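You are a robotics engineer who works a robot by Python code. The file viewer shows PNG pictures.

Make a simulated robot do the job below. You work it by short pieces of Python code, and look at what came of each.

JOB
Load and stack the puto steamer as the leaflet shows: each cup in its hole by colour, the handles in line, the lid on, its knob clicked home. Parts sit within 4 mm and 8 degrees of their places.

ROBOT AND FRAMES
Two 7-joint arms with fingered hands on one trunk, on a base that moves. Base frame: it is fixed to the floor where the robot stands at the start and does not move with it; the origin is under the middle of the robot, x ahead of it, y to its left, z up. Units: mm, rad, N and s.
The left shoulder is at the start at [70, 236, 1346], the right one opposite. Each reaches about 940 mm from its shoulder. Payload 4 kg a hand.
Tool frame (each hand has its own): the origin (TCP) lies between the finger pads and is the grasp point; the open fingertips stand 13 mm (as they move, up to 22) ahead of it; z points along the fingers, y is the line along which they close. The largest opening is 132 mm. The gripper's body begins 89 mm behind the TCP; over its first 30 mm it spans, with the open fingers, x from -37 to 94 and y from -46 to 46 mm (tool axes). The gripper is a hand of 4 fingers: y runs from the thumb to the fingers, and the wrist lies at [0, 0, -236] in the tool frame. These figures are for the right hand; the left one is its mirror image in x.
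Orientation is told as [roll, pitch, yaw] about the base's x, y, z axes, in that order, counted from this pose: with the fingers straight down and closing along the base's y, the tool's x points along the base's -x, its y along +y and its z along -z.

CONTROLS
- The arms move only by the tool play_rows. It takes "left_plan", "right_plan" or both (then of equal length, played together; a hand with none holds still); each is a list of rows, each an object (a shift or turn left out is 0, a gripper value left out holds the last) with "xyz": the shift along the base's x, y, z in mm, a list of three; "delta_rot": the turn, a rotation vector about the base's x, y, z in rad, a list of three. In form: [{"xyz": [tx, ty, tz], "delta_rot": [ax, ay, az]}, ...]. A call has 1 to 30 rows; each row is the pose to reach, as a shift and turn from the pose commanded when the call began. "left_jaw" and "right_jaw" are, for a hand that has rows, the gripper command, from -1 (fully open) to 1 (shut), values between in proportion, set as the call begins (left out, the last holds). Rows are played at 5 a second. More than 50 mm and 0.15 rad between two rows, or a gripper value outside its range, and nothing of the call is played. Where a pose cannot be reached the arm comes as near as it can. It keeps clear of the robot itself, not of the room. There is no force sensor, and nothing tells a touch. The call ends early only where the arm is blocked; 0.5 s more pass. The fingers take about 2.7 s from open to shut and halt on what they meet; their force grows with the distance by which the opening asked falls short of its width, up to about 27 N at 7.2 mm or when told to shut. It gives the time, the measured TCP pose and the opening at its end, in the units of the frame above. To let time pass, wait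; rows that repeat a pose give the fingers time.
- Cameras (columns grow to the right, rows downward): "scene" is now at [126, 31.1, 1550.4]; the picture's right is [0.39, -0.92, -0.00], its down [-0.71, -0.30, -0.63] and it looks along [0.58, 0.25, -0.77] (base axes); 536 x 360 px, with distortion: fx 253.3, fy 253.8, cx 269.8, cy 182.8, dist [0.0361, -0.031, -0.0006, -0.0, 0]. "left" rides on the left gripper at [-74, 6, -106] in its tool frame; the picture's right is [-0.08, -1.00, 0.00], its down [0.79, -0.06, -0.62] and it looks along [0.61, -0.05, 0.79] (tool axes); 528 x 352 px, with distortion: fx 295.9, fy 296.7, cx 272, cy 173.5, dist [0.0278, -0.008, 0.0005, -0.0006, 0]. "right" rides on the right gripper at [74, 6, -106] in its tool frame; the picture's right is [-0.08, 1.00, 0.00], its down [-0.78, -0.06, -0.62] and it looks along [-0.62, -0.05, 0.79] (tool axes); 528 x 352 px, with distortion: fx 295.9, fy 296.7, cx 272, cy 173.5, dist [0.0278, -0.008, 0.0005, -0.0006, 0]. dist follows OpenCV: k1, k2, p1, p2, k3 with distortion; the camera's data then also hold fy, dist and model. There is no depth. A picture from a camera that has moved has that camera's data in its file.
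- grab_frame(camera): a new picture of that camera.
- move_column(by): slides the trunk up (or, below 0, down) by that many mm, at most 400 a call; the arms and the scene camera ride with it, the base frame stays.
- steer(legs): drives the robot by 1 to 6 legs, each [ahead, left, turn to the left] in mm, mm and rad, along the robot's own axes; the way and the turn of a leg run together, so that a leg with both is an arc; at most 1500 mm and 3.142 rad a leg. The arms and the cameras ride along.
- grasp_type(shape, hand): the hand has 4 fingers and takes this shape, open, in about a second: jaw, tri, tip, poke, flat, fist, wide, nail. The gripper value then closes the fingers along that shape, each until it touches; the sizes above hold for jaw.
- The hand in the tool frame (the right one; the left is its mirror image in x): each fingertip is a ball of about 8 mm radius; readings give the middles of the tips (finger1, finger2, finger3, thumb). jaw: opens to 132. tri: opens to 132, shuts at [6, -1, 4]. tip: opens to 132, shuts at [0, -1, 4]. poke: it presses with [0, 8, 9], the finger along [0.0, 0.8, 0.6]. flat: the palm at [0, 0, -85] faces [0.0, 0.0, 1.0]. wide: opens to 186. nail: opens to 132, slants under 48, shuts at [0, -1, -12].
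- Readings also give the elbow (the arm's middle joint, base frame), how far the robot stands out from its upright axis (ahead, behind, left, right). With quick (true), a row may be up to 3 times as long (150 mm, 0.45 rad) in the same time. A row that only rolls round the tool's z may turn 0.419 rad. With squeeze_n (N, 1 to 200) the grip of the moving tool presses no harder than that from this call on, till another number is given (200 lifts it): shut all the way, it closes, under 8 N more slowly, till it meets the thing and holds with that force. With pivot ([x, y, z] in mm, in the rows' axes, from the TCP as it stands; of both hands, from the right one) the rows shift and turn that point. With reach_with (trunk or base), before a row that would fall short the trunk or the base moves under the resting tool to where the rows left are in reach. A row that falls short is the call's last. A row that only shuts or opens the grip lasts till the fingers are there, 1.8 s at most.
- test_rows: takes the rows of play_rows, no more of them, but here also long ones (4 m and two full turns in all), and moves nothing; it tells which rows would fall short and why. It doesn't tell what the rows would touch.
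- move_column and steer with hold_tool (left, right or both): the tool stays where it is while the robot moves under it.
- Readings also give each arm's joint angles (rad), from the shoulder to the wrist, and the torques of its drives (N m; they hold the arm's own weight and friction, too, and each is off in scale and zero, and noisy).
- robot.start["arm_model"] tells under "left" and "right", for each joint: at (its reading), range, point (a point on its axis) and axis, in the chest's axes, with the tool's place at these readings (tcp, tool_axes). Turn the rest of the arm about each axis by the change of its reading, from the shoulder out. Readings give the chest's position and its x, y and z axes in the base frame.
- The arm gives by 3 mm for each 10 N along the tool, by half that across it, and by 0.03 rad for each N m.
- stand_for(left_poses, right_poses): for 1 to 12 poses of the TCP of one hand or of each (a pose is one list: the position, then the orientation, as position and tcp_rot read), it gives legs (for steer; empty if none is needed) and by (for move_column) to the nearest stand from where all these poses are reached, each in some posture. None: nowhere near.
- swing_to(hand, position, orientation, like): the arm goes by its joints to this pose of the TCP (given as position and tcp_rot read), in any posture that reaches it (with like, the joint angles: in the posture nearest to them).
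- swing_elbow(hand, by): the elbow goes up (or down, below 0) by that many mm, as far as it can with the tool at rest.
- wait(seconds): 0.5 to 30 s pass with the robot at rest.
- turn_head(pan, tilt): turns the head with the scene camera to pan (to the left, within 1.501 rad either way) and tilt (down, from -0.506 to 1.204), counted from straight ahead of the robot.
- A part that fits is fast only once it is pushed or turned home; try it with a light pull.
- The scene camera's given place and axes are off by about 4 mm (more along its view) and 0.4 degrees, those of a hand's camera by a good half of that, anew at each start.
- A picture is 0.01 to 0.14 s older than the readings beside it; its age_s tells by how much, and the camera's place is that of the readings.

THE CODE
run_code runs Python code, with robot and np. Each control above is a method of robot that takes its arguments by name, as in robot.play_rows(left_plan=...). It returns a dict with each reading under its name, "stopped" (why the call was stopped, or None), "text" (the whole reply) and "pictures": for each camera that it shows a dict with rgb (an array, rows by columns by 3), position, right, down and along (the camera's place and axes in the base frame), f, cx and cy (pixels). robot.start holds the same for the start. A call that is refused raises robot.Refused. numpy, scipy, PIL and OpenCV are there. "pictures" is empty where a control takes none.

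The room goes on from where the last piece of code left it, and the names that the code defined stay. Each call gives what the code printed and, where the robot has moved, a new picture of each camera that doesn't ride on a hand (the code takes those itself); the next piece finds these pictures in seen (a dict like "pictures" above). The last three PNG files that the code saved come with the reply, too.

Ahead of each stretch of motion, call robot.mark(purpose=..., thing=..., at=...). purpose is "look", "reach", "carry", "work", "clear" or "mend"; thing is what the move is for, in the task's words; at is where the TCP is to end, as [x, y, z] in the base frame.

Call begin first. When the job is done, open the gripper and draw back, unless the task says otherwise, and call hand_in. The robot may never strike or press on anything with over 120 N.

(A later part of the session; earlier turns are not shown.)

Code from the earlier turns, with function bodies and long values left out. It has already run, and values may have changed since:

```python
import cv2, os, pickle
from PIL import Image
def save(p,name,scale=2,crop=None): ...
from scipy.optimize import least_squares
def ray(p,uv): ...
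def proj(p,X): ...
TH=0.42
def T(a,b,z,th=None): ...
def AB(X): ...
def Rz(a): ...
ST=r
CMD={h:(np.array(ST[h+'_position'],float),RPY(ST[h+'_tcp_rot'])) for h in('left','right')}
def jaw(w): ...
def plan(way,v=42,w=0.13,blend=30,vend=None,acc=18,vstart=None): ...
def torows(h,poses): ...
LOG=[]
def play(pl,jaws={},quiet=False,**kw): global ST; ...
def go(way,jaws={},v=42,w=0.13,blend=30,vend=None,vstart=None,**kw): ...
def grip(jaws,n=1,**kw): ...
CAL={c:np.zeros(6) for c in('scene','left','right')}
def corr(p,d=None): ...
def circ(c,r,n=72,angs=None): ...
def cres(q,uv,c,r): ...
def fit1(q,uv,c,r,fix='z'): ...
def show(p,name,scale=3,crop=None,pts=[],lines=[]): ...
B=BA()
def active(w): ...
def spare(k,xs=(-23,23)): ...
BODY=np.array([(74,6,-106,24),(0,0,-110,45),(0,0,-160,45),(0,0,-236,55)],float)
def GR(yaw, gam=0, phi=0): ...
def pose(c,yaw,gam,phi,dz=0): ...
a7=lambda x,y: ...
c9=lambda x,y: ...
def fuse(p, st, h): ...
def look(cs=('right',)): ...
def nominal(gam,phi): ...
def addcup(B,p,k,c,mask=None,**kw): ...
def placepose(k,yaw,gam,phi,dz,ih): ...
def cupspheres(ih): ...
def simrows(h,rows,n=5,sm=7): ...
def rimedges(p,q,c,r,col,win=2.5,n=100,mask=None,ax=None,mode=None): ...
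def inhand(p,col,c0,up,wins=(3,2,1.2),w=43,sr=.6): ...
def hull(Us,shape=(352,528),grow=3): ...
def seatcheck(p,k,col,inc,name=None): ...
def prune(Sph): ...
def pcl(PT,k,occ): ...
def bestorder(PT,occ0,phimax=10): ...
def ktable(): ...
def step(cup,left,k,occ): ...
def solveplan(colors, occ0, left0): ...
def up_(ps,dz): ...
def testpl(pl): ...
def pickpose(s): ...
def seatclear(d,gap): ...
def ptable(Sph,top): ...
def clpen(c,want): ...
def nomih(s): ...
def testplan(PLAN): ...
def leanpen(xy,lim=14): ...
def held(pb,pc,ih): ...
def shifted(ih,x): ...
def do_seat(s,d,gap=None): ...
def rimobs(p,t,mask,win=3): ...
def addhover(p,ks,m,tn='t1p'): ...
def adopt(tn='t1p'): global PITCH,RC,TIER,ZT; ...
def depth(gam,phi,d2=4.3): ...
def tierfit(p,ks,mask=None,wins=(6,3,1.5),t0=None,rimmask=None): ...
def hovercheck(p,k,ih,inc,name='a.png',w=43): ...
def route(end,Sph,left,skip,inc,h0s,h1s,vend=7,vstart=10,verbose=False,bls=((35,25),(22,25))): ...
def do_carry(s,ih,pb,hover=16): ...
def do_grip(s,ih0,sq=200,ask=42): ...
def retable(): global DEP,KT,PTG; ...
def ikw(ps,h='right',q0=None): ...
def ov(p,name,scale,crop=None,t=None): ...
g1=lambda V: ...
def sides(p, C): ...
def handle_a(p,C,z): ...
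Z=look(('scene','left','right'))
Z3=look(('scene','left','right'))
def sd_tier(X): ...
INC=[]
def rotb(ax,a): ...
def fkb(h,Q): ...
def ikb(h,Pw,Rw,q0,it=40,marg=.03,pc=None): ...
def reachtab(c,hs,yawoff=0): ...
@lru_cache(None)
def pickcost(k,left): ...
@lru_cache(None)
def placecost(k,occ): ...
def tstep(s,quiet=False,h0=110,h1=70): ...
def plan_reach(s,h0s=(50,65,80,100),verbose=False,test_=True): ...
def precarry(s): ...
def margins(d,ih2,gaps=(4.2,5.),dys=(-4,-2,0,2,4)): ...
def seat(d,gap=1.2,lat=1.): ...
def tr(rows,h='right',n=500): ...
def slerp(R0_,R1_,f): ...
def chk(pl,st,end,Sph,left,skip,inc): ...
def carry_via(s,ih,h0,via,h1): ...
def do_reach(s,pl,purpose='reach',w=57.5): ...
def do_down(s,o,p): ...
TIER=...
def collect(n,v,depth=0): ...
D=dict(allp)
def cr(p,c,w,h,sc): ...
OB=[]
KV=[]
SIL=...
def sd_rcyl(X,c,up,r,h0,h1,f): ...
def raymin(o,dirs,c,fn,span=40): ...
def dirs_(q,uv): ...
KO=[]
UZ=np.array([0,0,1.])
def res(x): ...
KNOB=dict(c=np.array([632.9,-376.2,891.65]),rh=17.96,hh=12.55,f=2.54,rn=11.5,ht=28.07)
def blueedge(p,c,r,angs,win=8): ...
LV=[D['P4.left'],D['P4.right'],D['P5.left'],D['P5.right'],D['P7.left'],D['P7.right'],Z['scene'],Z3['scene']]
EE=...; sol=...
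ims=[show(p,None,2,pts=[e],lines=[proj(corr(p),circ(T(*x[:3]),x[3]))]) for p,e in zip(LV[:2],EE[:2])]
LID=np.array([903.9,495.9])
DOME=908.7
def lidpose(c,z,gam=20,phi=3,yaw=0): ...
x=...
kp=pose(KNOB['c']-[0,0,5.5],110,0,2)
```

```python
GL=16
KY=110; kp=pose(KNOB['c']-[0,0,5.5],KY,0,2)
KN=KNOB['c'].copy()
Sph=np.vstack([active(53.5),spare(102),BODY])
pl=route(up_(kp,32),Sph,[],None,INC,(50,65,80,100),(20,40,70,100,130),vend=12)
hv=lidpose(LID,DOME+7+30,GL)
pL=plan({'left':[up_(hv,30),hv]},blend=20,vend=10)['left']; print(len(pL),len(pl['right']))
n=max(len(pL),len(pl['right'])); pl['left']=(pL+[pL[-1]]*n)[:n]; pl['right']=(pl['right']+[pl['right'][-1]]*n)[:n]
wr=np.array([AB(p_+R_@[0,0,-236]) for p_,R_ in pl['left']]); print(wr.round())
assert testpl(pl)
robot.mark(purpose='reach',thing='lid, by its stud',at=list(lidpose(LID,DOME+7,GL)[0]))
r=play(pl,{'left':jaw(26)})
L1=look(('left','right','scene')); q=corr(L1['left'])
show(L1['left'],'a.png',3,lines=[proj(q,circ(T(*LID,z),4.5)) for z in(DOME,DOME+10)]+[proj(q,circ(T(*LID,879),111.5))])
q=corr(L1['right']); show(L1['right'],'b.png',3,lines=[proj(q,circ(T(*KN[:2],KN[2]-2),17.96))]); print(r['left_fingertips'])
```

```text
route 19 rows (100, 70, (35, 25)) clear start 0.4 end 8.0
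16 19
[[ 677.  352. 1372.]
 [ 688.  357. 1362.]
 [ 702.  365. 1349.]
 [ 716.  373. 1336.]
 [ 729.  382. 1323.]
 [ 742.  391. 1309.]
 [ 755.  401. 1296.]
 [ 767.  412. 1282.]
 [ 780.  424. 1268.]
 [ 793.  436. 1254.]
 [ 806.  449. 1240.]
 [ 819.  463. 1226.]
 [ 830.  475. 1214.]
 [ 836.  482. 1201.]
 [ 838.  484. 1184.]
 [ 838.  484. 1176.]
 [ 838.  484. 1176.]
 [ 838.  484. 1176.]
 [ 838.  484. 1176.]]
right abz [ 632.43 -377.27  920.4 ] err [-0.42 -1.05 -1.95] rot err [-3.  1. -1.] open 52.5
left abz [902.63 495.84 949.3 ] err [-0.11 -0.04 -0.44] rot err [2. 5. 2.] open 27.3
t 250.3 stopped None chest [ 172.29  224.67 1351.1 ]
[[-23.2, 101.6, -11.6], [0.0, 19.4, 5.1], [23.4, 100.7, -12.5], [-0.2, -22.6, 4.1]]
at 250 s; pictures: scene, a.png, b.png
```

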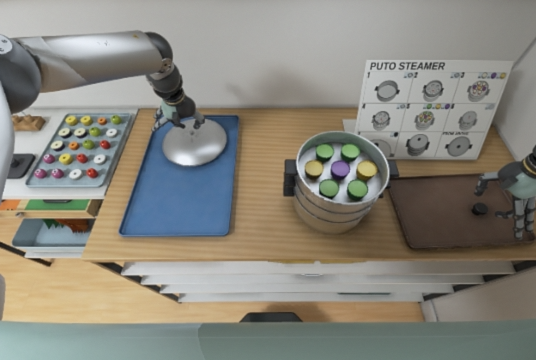

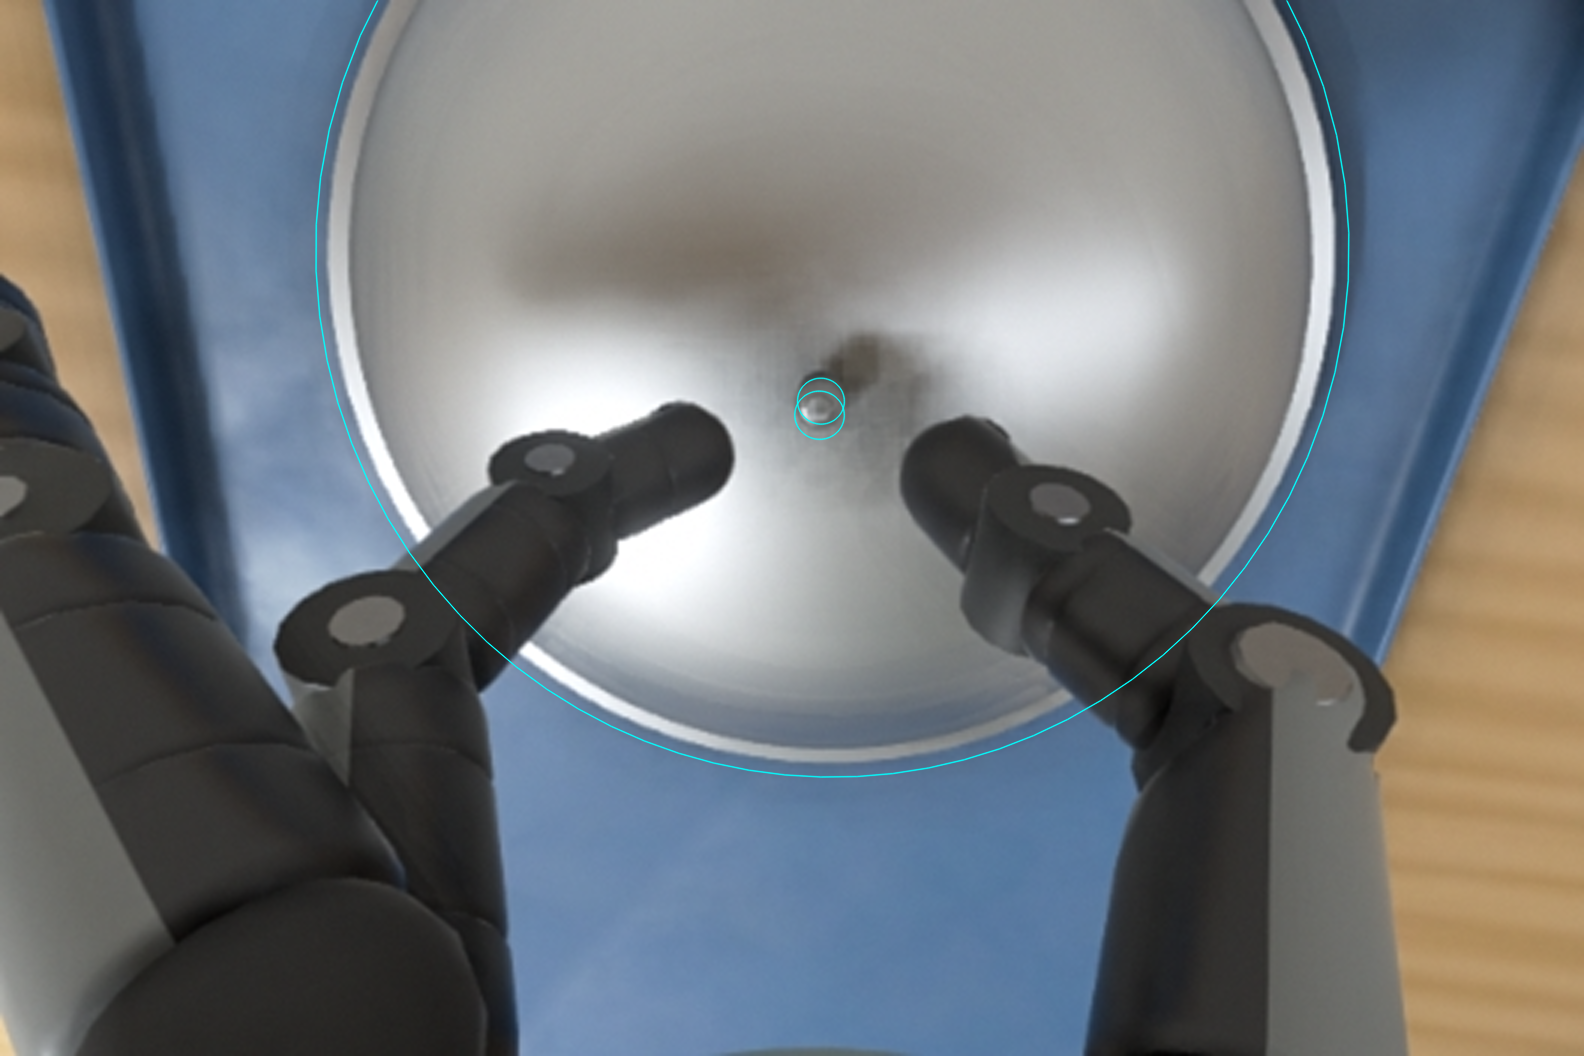

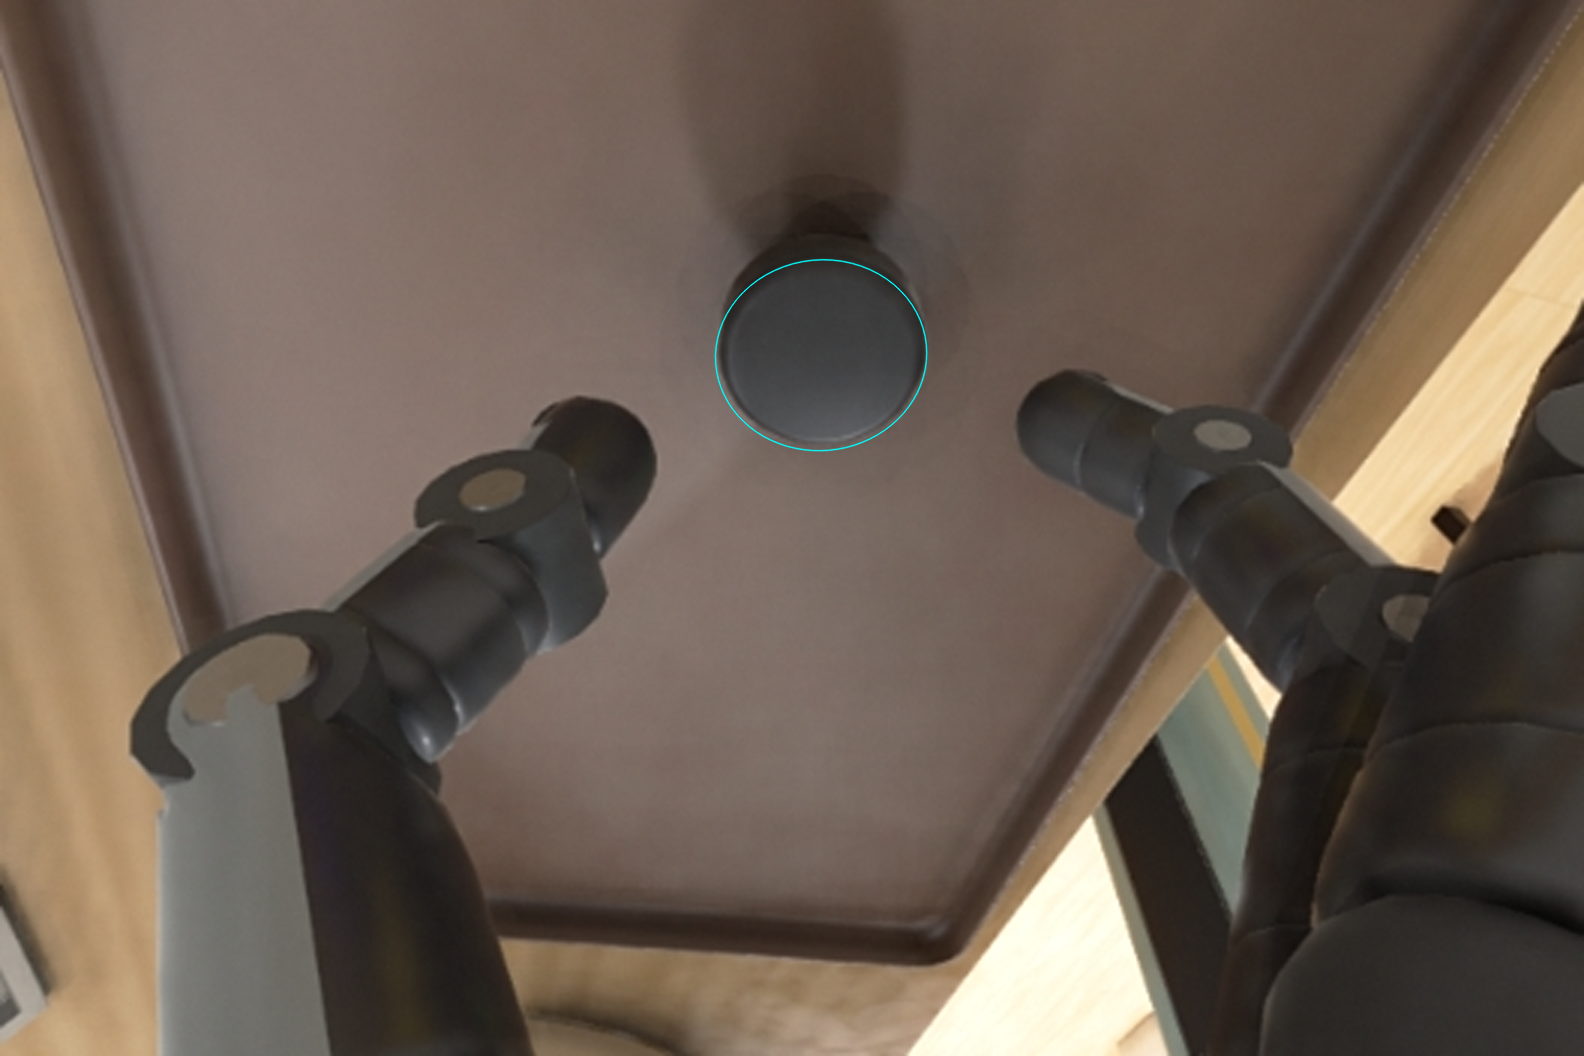

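```python
p=L1['left']; q=corr(p)
def ringedges(p,c,r,angs,win,sign,thr=6,cam=None):
    q=corr(p) if cam is None else cam; im=p['rgb'].astype(np.float32)[...,:2].mean(2); out=[]
    for an in np.radians(angs):
        u=np.array([np.cos(an+TH),np.sin(an+TH),0]); uv=proj(q,c+np.outer(r+np.array([0,1.]),u)); dv=uv[1]-uv[0]
        tv=proj(q,(c+r*np.array([np.cos(an+TH+.01),np.sin(an+TH+.01),0]))[None])[0]-uv[0]; nv=np.array([tv[1],-tv[0]]); nv/=np.linalg.norm(nv); nv*=np.sign(nv@dv)
        ts=np.arange(-win-1,win+1.01,.25); P_=uv[0]+np.outer(ts,nv)
        if (P_<1).any() or (P_[:,0]>im.shape[1]-2).any() or (P_[:,1]>im.shape[0]-2).any(): continue
        v=cv2.remap(im,P_[:,0].astype(np.float32)[None],P_[:,1].astype(np.float32)[None],cv2.INTER_CUBIC)[0]
        g=np.gradient(v)*4; g=abs(g) if sign==0 else sign*g; i=g[4:-4].argmax()+4
        if g[i]>thr and 4<i<len(g)-5: w=np.maximum(g[i-3:i+4]-g[i]*.4,0); out.append((P_[i-3:i+4]*w[:,None]).sum(0)/w.sum())
    return np.array(out).reshape(-1,2)
def nothand(p,e,dark=75):
    im=p['rgb'].astype(float); m=((im.mean(2)<dark)&(abs(im[...,2]-im[...,0])<18)).astype(np.uint8); m=cv2.dilate(cv2.morphologyEx(m,cv2.MORPH_OPEN,np.ones((5,5))),np.ones((15,15)))
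    return e[m[e[:,1].round().astype(int),e[:,0].round().astype(int)]==0]
c=T(*LID,875.)
eo=nothand(p,ringedges(p,c,111.2,np.arange(0,360,2),3,-1,20)); co,ro,f=fit1(q,eo,c,111.2,'z'); print(AB(co),ro,len(eo),np.median(abs(f)))
ei=nothand(p,ringedges(p,co,ro-4.5,np.arange(0,360,2),2.5,1,10)); ci,ri,f=fit1(q,ei,co,ro-4.5,'z'); print(AB(ci),ri,len(ei),np.median(abs(f)))
show(p,'a.png',3,pts=[eo,ei])
# near-side edges only in the older oblique views
NE=[]
for pp_ in LV[:6]:
    qq=corr(pp_); v=AB(np.array(qq['position']))[:2]-LID; an=np.degrees(np.arctan2(v[1],v[0])); NE.append(blueedge(pp_,c,111,np.arange(an-85,an+85,3),7))
def res(x):
    o=[cres(q,eo,T(*x[:3])+x[4:7],x[3])/.3*np.sqrt(10/len(eo))]
    for j,(pp_,e) in enumerate(zip(LV,NE)): o.append(cres(corr(pp_),e,T(x[0],x[1],x[2]-.5)+x[7+3*j:10+3*j],x[3])/.3*np.sqrt(3/len(e)))
    return np.r_[np.concatenate(o),x[4:]/1.]
sol=least_squares(res,np.r_[LID,875,111,np.zeros(21)],loss='soft_l1'); print(sol.x[:4],sol.x[4:].round(1),np.sqrt(np.diag(np.linalg.inv(sol.jac.T@sol.jac)))[:4])
Image.fromarray(cr(p,(273,135),50,50,16)).save('b.png')
ov(L1['scene'],'c.png',8,(275,120,410,240));
```

```text
[904.72 496.23 875.  ] 110.58731788951063 102 0.09696601124831052
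[904.79 496.27 875.  ] 106.27776931387974 103 0.10876190878984943
[906.8  496.83 875.6  110.41] [-1.6 -1.4 -0.3  1.5  0.4  0.5 -0.  -0.7 -0.4  1.5  3.   1.1 -1.2 -0.5 -1.3  1.2  1.2  1.  -1.4 -0.3 -0.7] [1.   0.67 0.91 0.47]
at 250 s; pictures: a.png, b.png, c.png
```

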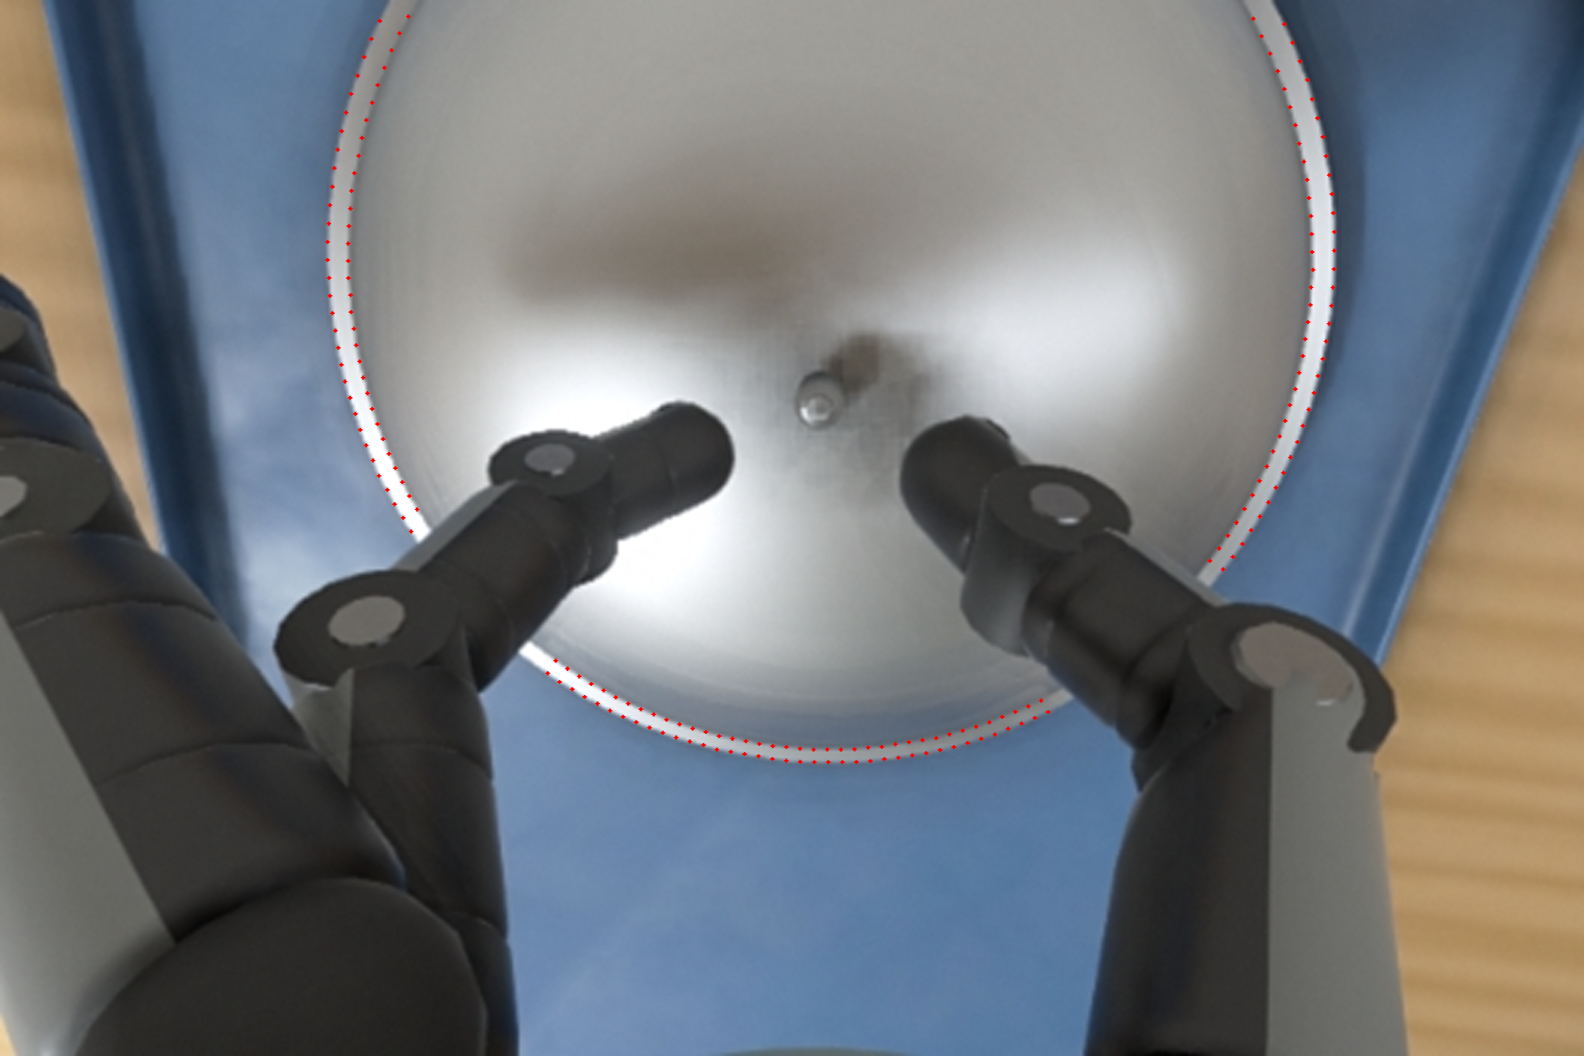

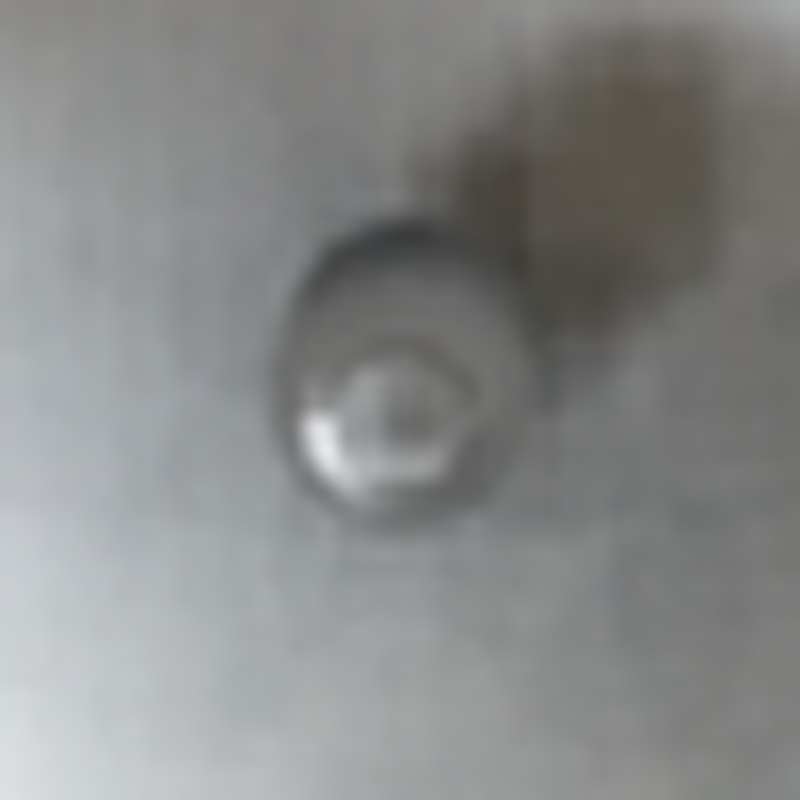

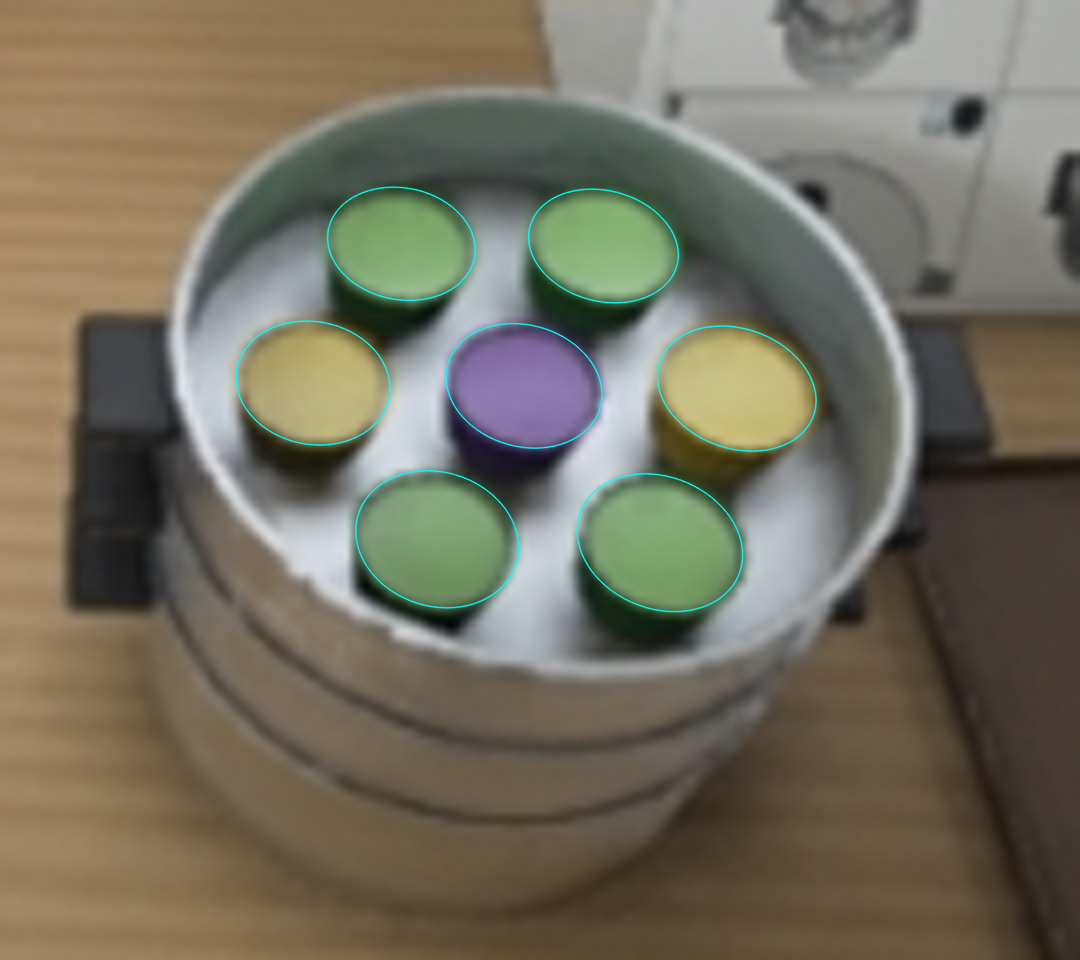

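```python
p=L1['left']
B.var('lid',[904.7,496.2,875.]); B.var('lidr',[110.5]); B.var('domeh',[34.]); B.var('studh',[10.]); B.var('studr',[4.6],sig=.2)
LC=lambda V,dz=0:T(V['lid'][0],V['lid'][1],V['lid'][2]+dz)
B.circle(p,eo,['lid','lidr'],lambda V:(LC(V),V['lidr'][0]),neff=10)
for pp_,e in zip(LV[:6],NE): B.circle(pp_,e,['lid','lidr'],lambda V:(LC(V,-.7),V['lidr'][0]),sig=.4,neff=3)
for qq,ba,to,pp_,_ in OB:
    u=np.array(qq['position'])[:2]-T(*LID,0)[:2]; u=np.r_[u/np.linalg.norm(u),0]
    B.point(pp_,ba,['lid','domeh','studr'],lambda V,u=u:(LC(V,V['domeh'][0])+V['studr'][0]*u)[None],sig=.7)
    B.point(pp_,to,['lid','domeh','studh'],lambda V,u=u:(LC(V,V['domeh'][0]+V['studh'][0])+2.8*u)[None],sig=.7)
f16=lambda u,v:np.array([248+(u+.5)/16-.5,110+(v+.5)/16-.5])
B.circle(p,np.array([f16(*x) for x in((285,305),(330,243),(400,217),(470,235),(525,295))]),['lid','domeh','studr'],lambda V:(LC(V,V['domeh'][0]),V['studr'][0]),sig=.3,neff=3)
B.point(p,f16(392,420),['lid','domeh','studh'],lambda V:LC(V,V['domeh'][0]+V['studh'][0])[None],sig=.5)
V=B.solve(); B.out(['lid','lidr','domeh','studh','studr','left','pic%d'%id(p['rgb']) if 'pic%d'%id(p['rgb']) in V else 'left'])
ims=[]
for qq,ba,to,pp_,(x0,y0) in OB:
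    k=[k for k,v in B.pics.items() if v['rgb'] is pp_['rgb']][0]; q_=B.cam(k,V); h0=V['domeh'][0]; h1=V['studh'][0]
    ims.append(show(pp_,None,10,(x0,y0,x0+40,y0+40),lines=[proj(q_,circ(LC(V,z),r_)) for z,r_ in((h0,V['studr'][0]),(h0+h1-2,V['studr'][0]),(h0+h1,2.8))]))
Image.fromarray(np.vstack([np.hstack(ims[:3]),np.hstack(ims[3:])])).save('a.png')
k=[k for k,v in B.pics.items() if v['rgb'] is p['rgb']][0]; print(V[k]); q_=B.cam(k,V)
show(p,'b.png',16,(248,110,298,160),lines=[proj(q_,circ(LC(V,z),r_)) for z,r_ in((h0,V['studr'][0]),(h0+h1-2,V['studr'][0]),(h0+h1,2.8))]);
```

```text
lid [905.6  496.21 876.62] +- [0.56 0.45 0.86]
lidr [110.38] +- [0.29]
domeh [33.45] +- [0.42]
studh [9.16] +- [0.39]
studr [4.73] +- [0.12]
left [ 0.4  -1.88 -4.78  3.09 -1.22  1.7 ] +- [0.43 0.6  0.66 0.74 0.99 0.99]
left [ 0.4  -1.88 -4.78  3.09 -1.22  1.7 ] +- [0.43 0.6  0.66 0.74 0.99 0.99]
[-0.03  0.28 -1.28 -0.9  -0.59 -0.21]
at 250 s; pictures: a.png, b.png
```

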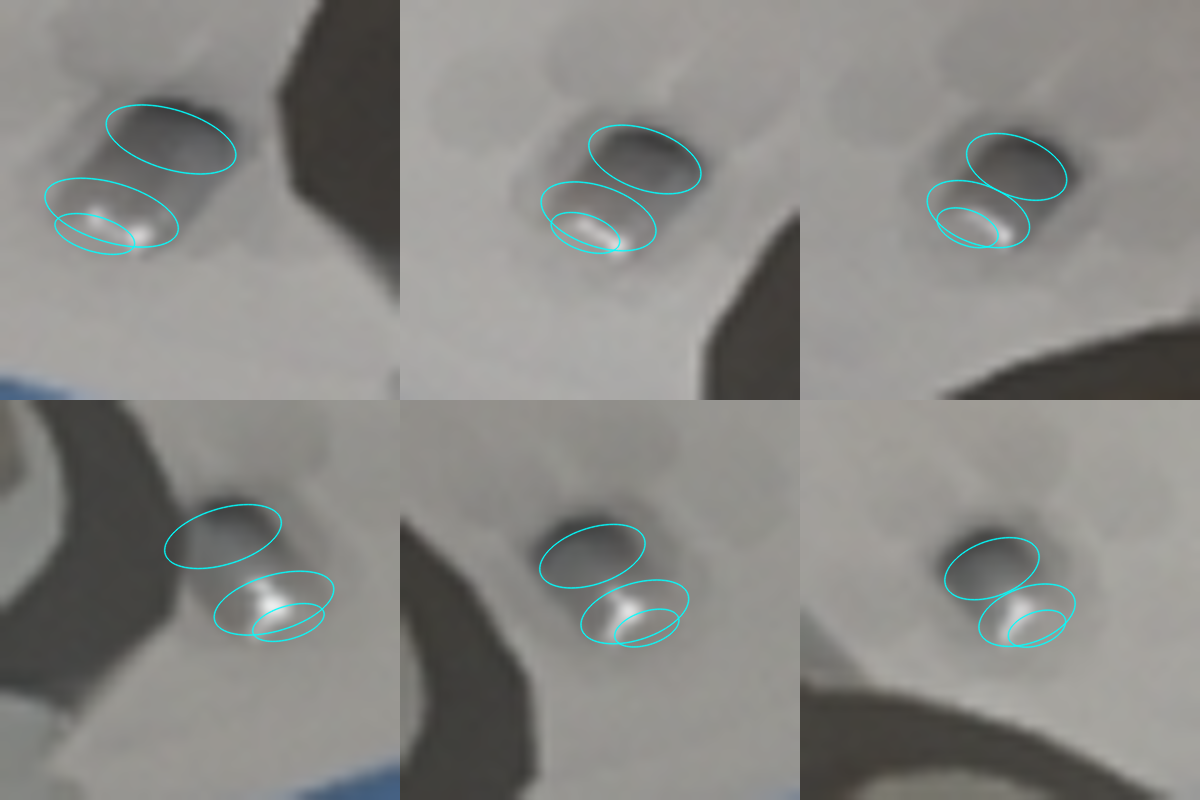

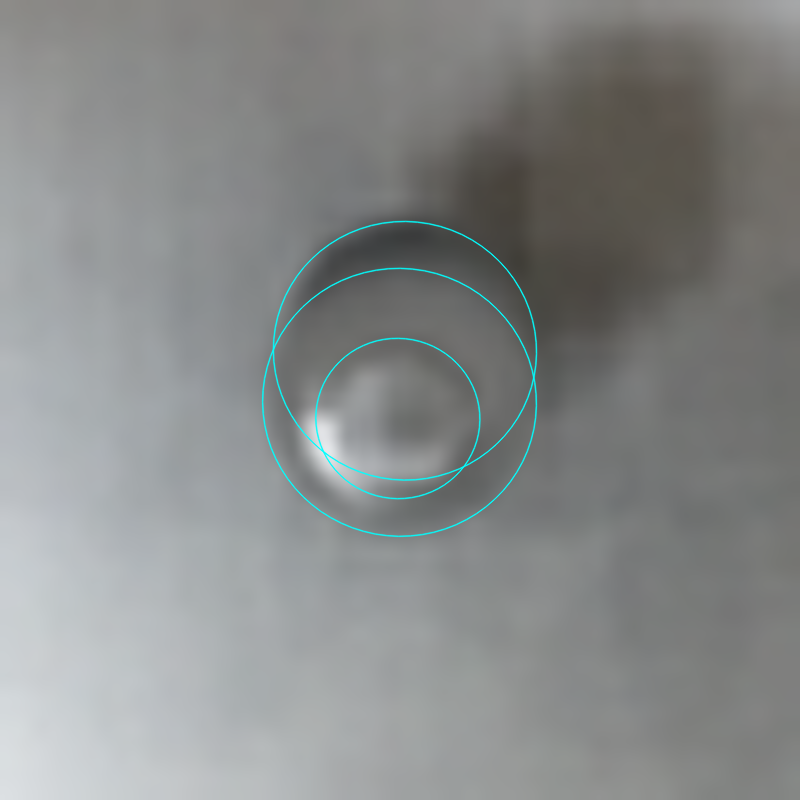

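```python
for c_ in CAL: CAL[c_]=V[c_].copy()
RL=V['lidr'][0]; DH=V['domeh'][0]
p=L1['left']; q=corr(p); co,_,f=fit1(q,eo,T(*LID,875.),RL,'r'); print('rim',AB(co),np.median(abs(f)))
PCL=np.array([0,-1,4.5])
def lpose(X,gam=GL,yaw=0,phi=0):
    R=Rz(TH)@GR(yaw,gam,phi); return (X-R@PCL,R)
off=.3*(CMD['left'][0]-p['tcp'][0]); print(off)
gp=lpose(co+[0,0,DH+8.5-.3-2.2]+off)
# knob in the right picture
pr=L1['right']; qr=corr(pr); ek=ringedges(pr,T(*KN[:2],KN[2]-2.3),17.9,np.arange(KY-85,KY+85,5),2.5,1,4)
ck,_,f=fit1(qr,ek,T(*KN[:2],KN[2]-2.3),17.8,'zr'); print('knob',AB(ck),len(ek),np.median(abs(f)))
assert np.linalg.norm(AB(ck)[:2]-KN[:2])<2
kp=pose(np.r_[AB(ck)[:2],KN[2]-5],KY,0,2); kp=(kp[0]+.3*(CMD['right'][0]-pr['tcp'][0]),kp[1])
robot.mark(purpose='reach',thing='lid, by its stud (right hand: the knob)',at=list(gp[0]))
r=go({'left':[up_(gp,18),gp],'right':[up_(kp,18),kp]},{'left':jaw(14),'right':jaw(46)},v=9,blend=4,vend=2,vstart=10)
L2=look(('left','right')); p=L2['left']; q=corr(p); print(r['left_fingertips'],r['left_joint torques'],LOG[-2][1]['left_joint torques'])
def lidfit(p,c,wins=(4,2)):
    q=corr(p)
    for w_ in wins:
        e=nothand(p,ringedges(p,c,RL,np.arange(0,360,2),w_,-1,15)); c,_,f=fit1(q,e,c,RL,'r')
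    e=e[abs(f)<.5]; c,_,f=fit1(q,e,c,RL,'r'); pt,Rt=p['tcp']
    print('lid rim',AB(c),len(e),np.median(abs(f)).round(2),'| stud base - pinch centre',AB(c+[0,0,DH]-(pt+Rt@PCL))); return c,e
c2,e2=lidfit(p,co)
show(p,'a.png',3,pts=[e2],lines=[proj(q,circ(c2+[0,0,DH+z],4.7)) for z in(0,7.5)])
show(p,'b.png',10,(215,110,335,190)); save(L2['right'],'c.png',2)
```

```text
rim [905.06 496.34 875.35] 0.09868560571034234
[-0.04  0.1  -0.07]
knob [ 632.88 -377.29  889.35] 33 0.24628859881240941
left abz [902.81 497.95 922.6 ] err [-1.02  0.49  3.55] rot err [-1. -1. -0.] open 15.4
right abz [ 632.49 -377.62  891.3 ] err [-0.33 -0.61 -0.01] rot err [-3.  1. -1.] open 47.0
t 251.8 stopped None chest [ 170.46  224.51 1350.2 ]
[[-22.9, 98.7, -8.5], [0.3, 13.7, 3.5], [23.0, 103.4, -12.2], [0.2, -15.7, 1.9]] [17.47, 0.03, 2.64, -2.46, 0.17, -0.04, 0.02] [20.18, -0.13, 4.04, -2.9, 0.31, -0.09, 0.07]
lid rim [904.28 496.68 875.76] 94 0.13 | stud base - pinch centre [-0.19  1.04 -9.86]
at 252 s; pictures: scene, a.png, b.png, c.png
```

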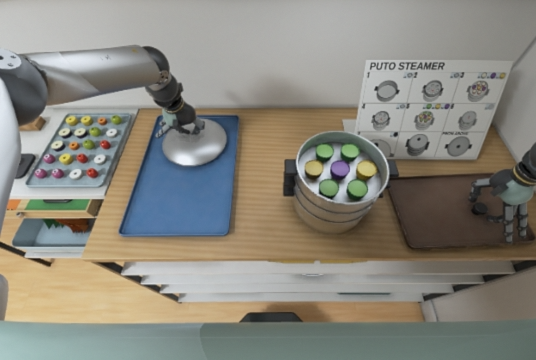

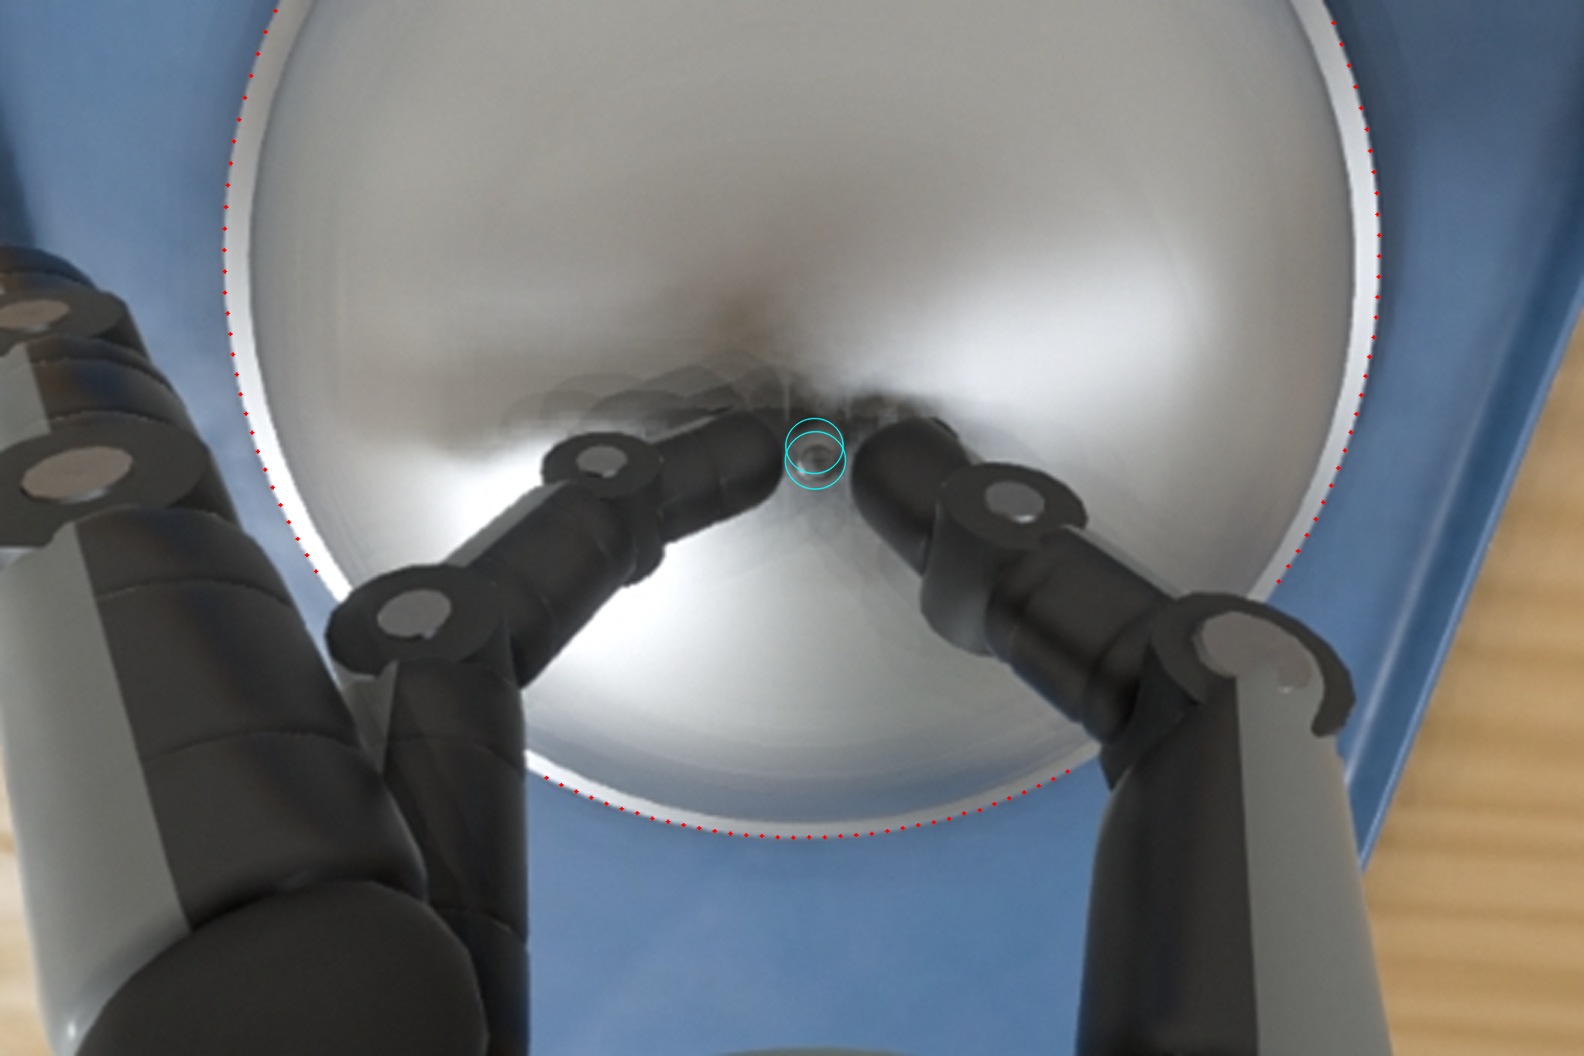

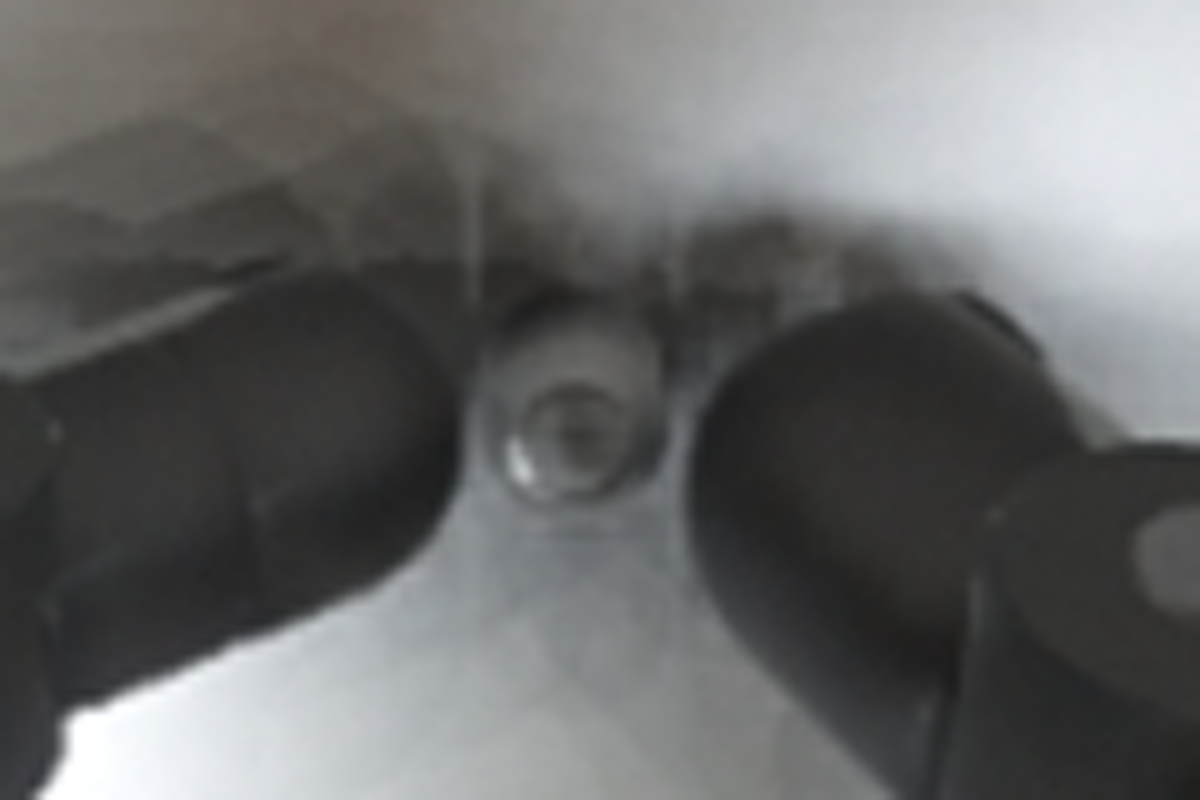

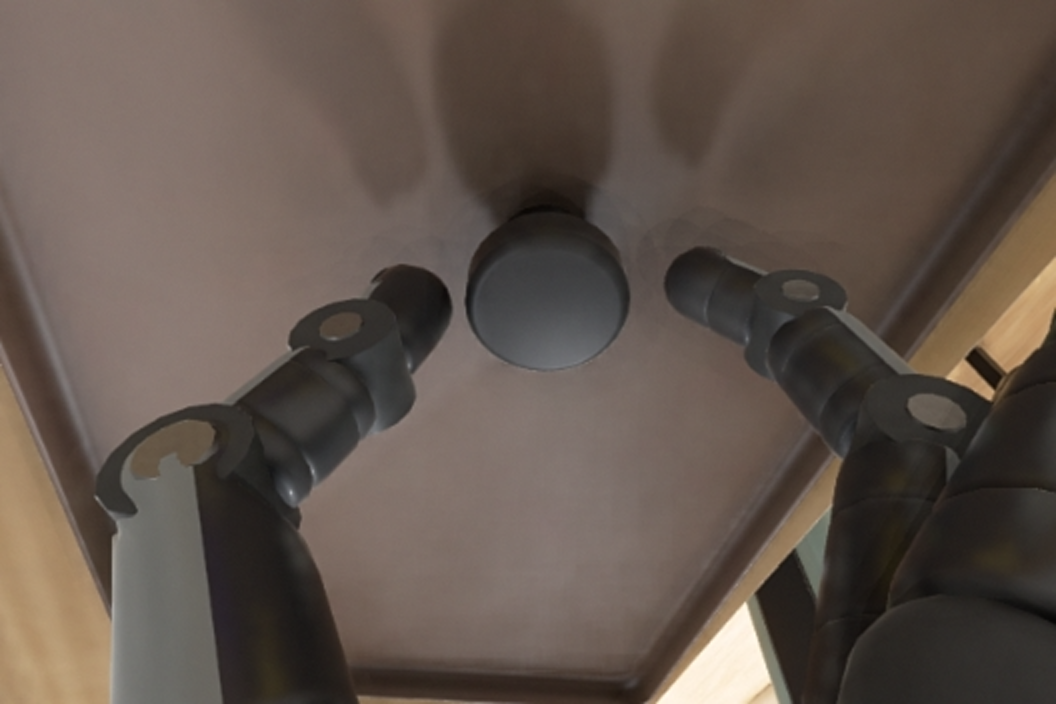

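```python
r=grip({'left':jaw(4.5),'right':jaw(29)},squeeze_n=200)
L3=look(('left','right')); p=L3['left']; q=corr(p); print(r['left_fingertips'],r['left_joint torques'],r['right_fingertips'])
c3,e3=lidfit(p,c2)
Image.fromarray(np.hstack([show(L2['left'],None,7,(215,110,335,190)),show(p,None,7,(215,110,335,190))])).save('b.png'); save(L3['right'],'c.png',2)
```

```text
left abz [903.72 498.53 925.6 ] err [-0.11  1.07  6.55] rot err [ 0. -3.  1.] open 9.1
right abz [ 632.57 -377.44  891.5 ] err [-0.25 -0.42  0.19] rot err [-3.  1. -1.] open 30.4
t 253.3 stopped None chest [ 169.03  224.49 1351.4 ]
[[-23.4, 83.3, 2.3], [-0.4, 5.6, 1.8], [22.8, 83.2, 1.0], [0.1, -6.4, -1.3]] [15.05, -1.22, 2.8, -1.99, 0.48, 0.13, 0.06] [[23.2, 94.1, -4.4], [0.5, 21.1, 4.9], [-22.7, 93.3, -4.2], [-0.7, -25.0, 2.7]]
lid rim [905.19 496.41 875.57] 73 0.11 | stud base - pinch centre [  0.13  -0.41 -12.68]
at 253 s; pictures: scene, b.png, c.png
```

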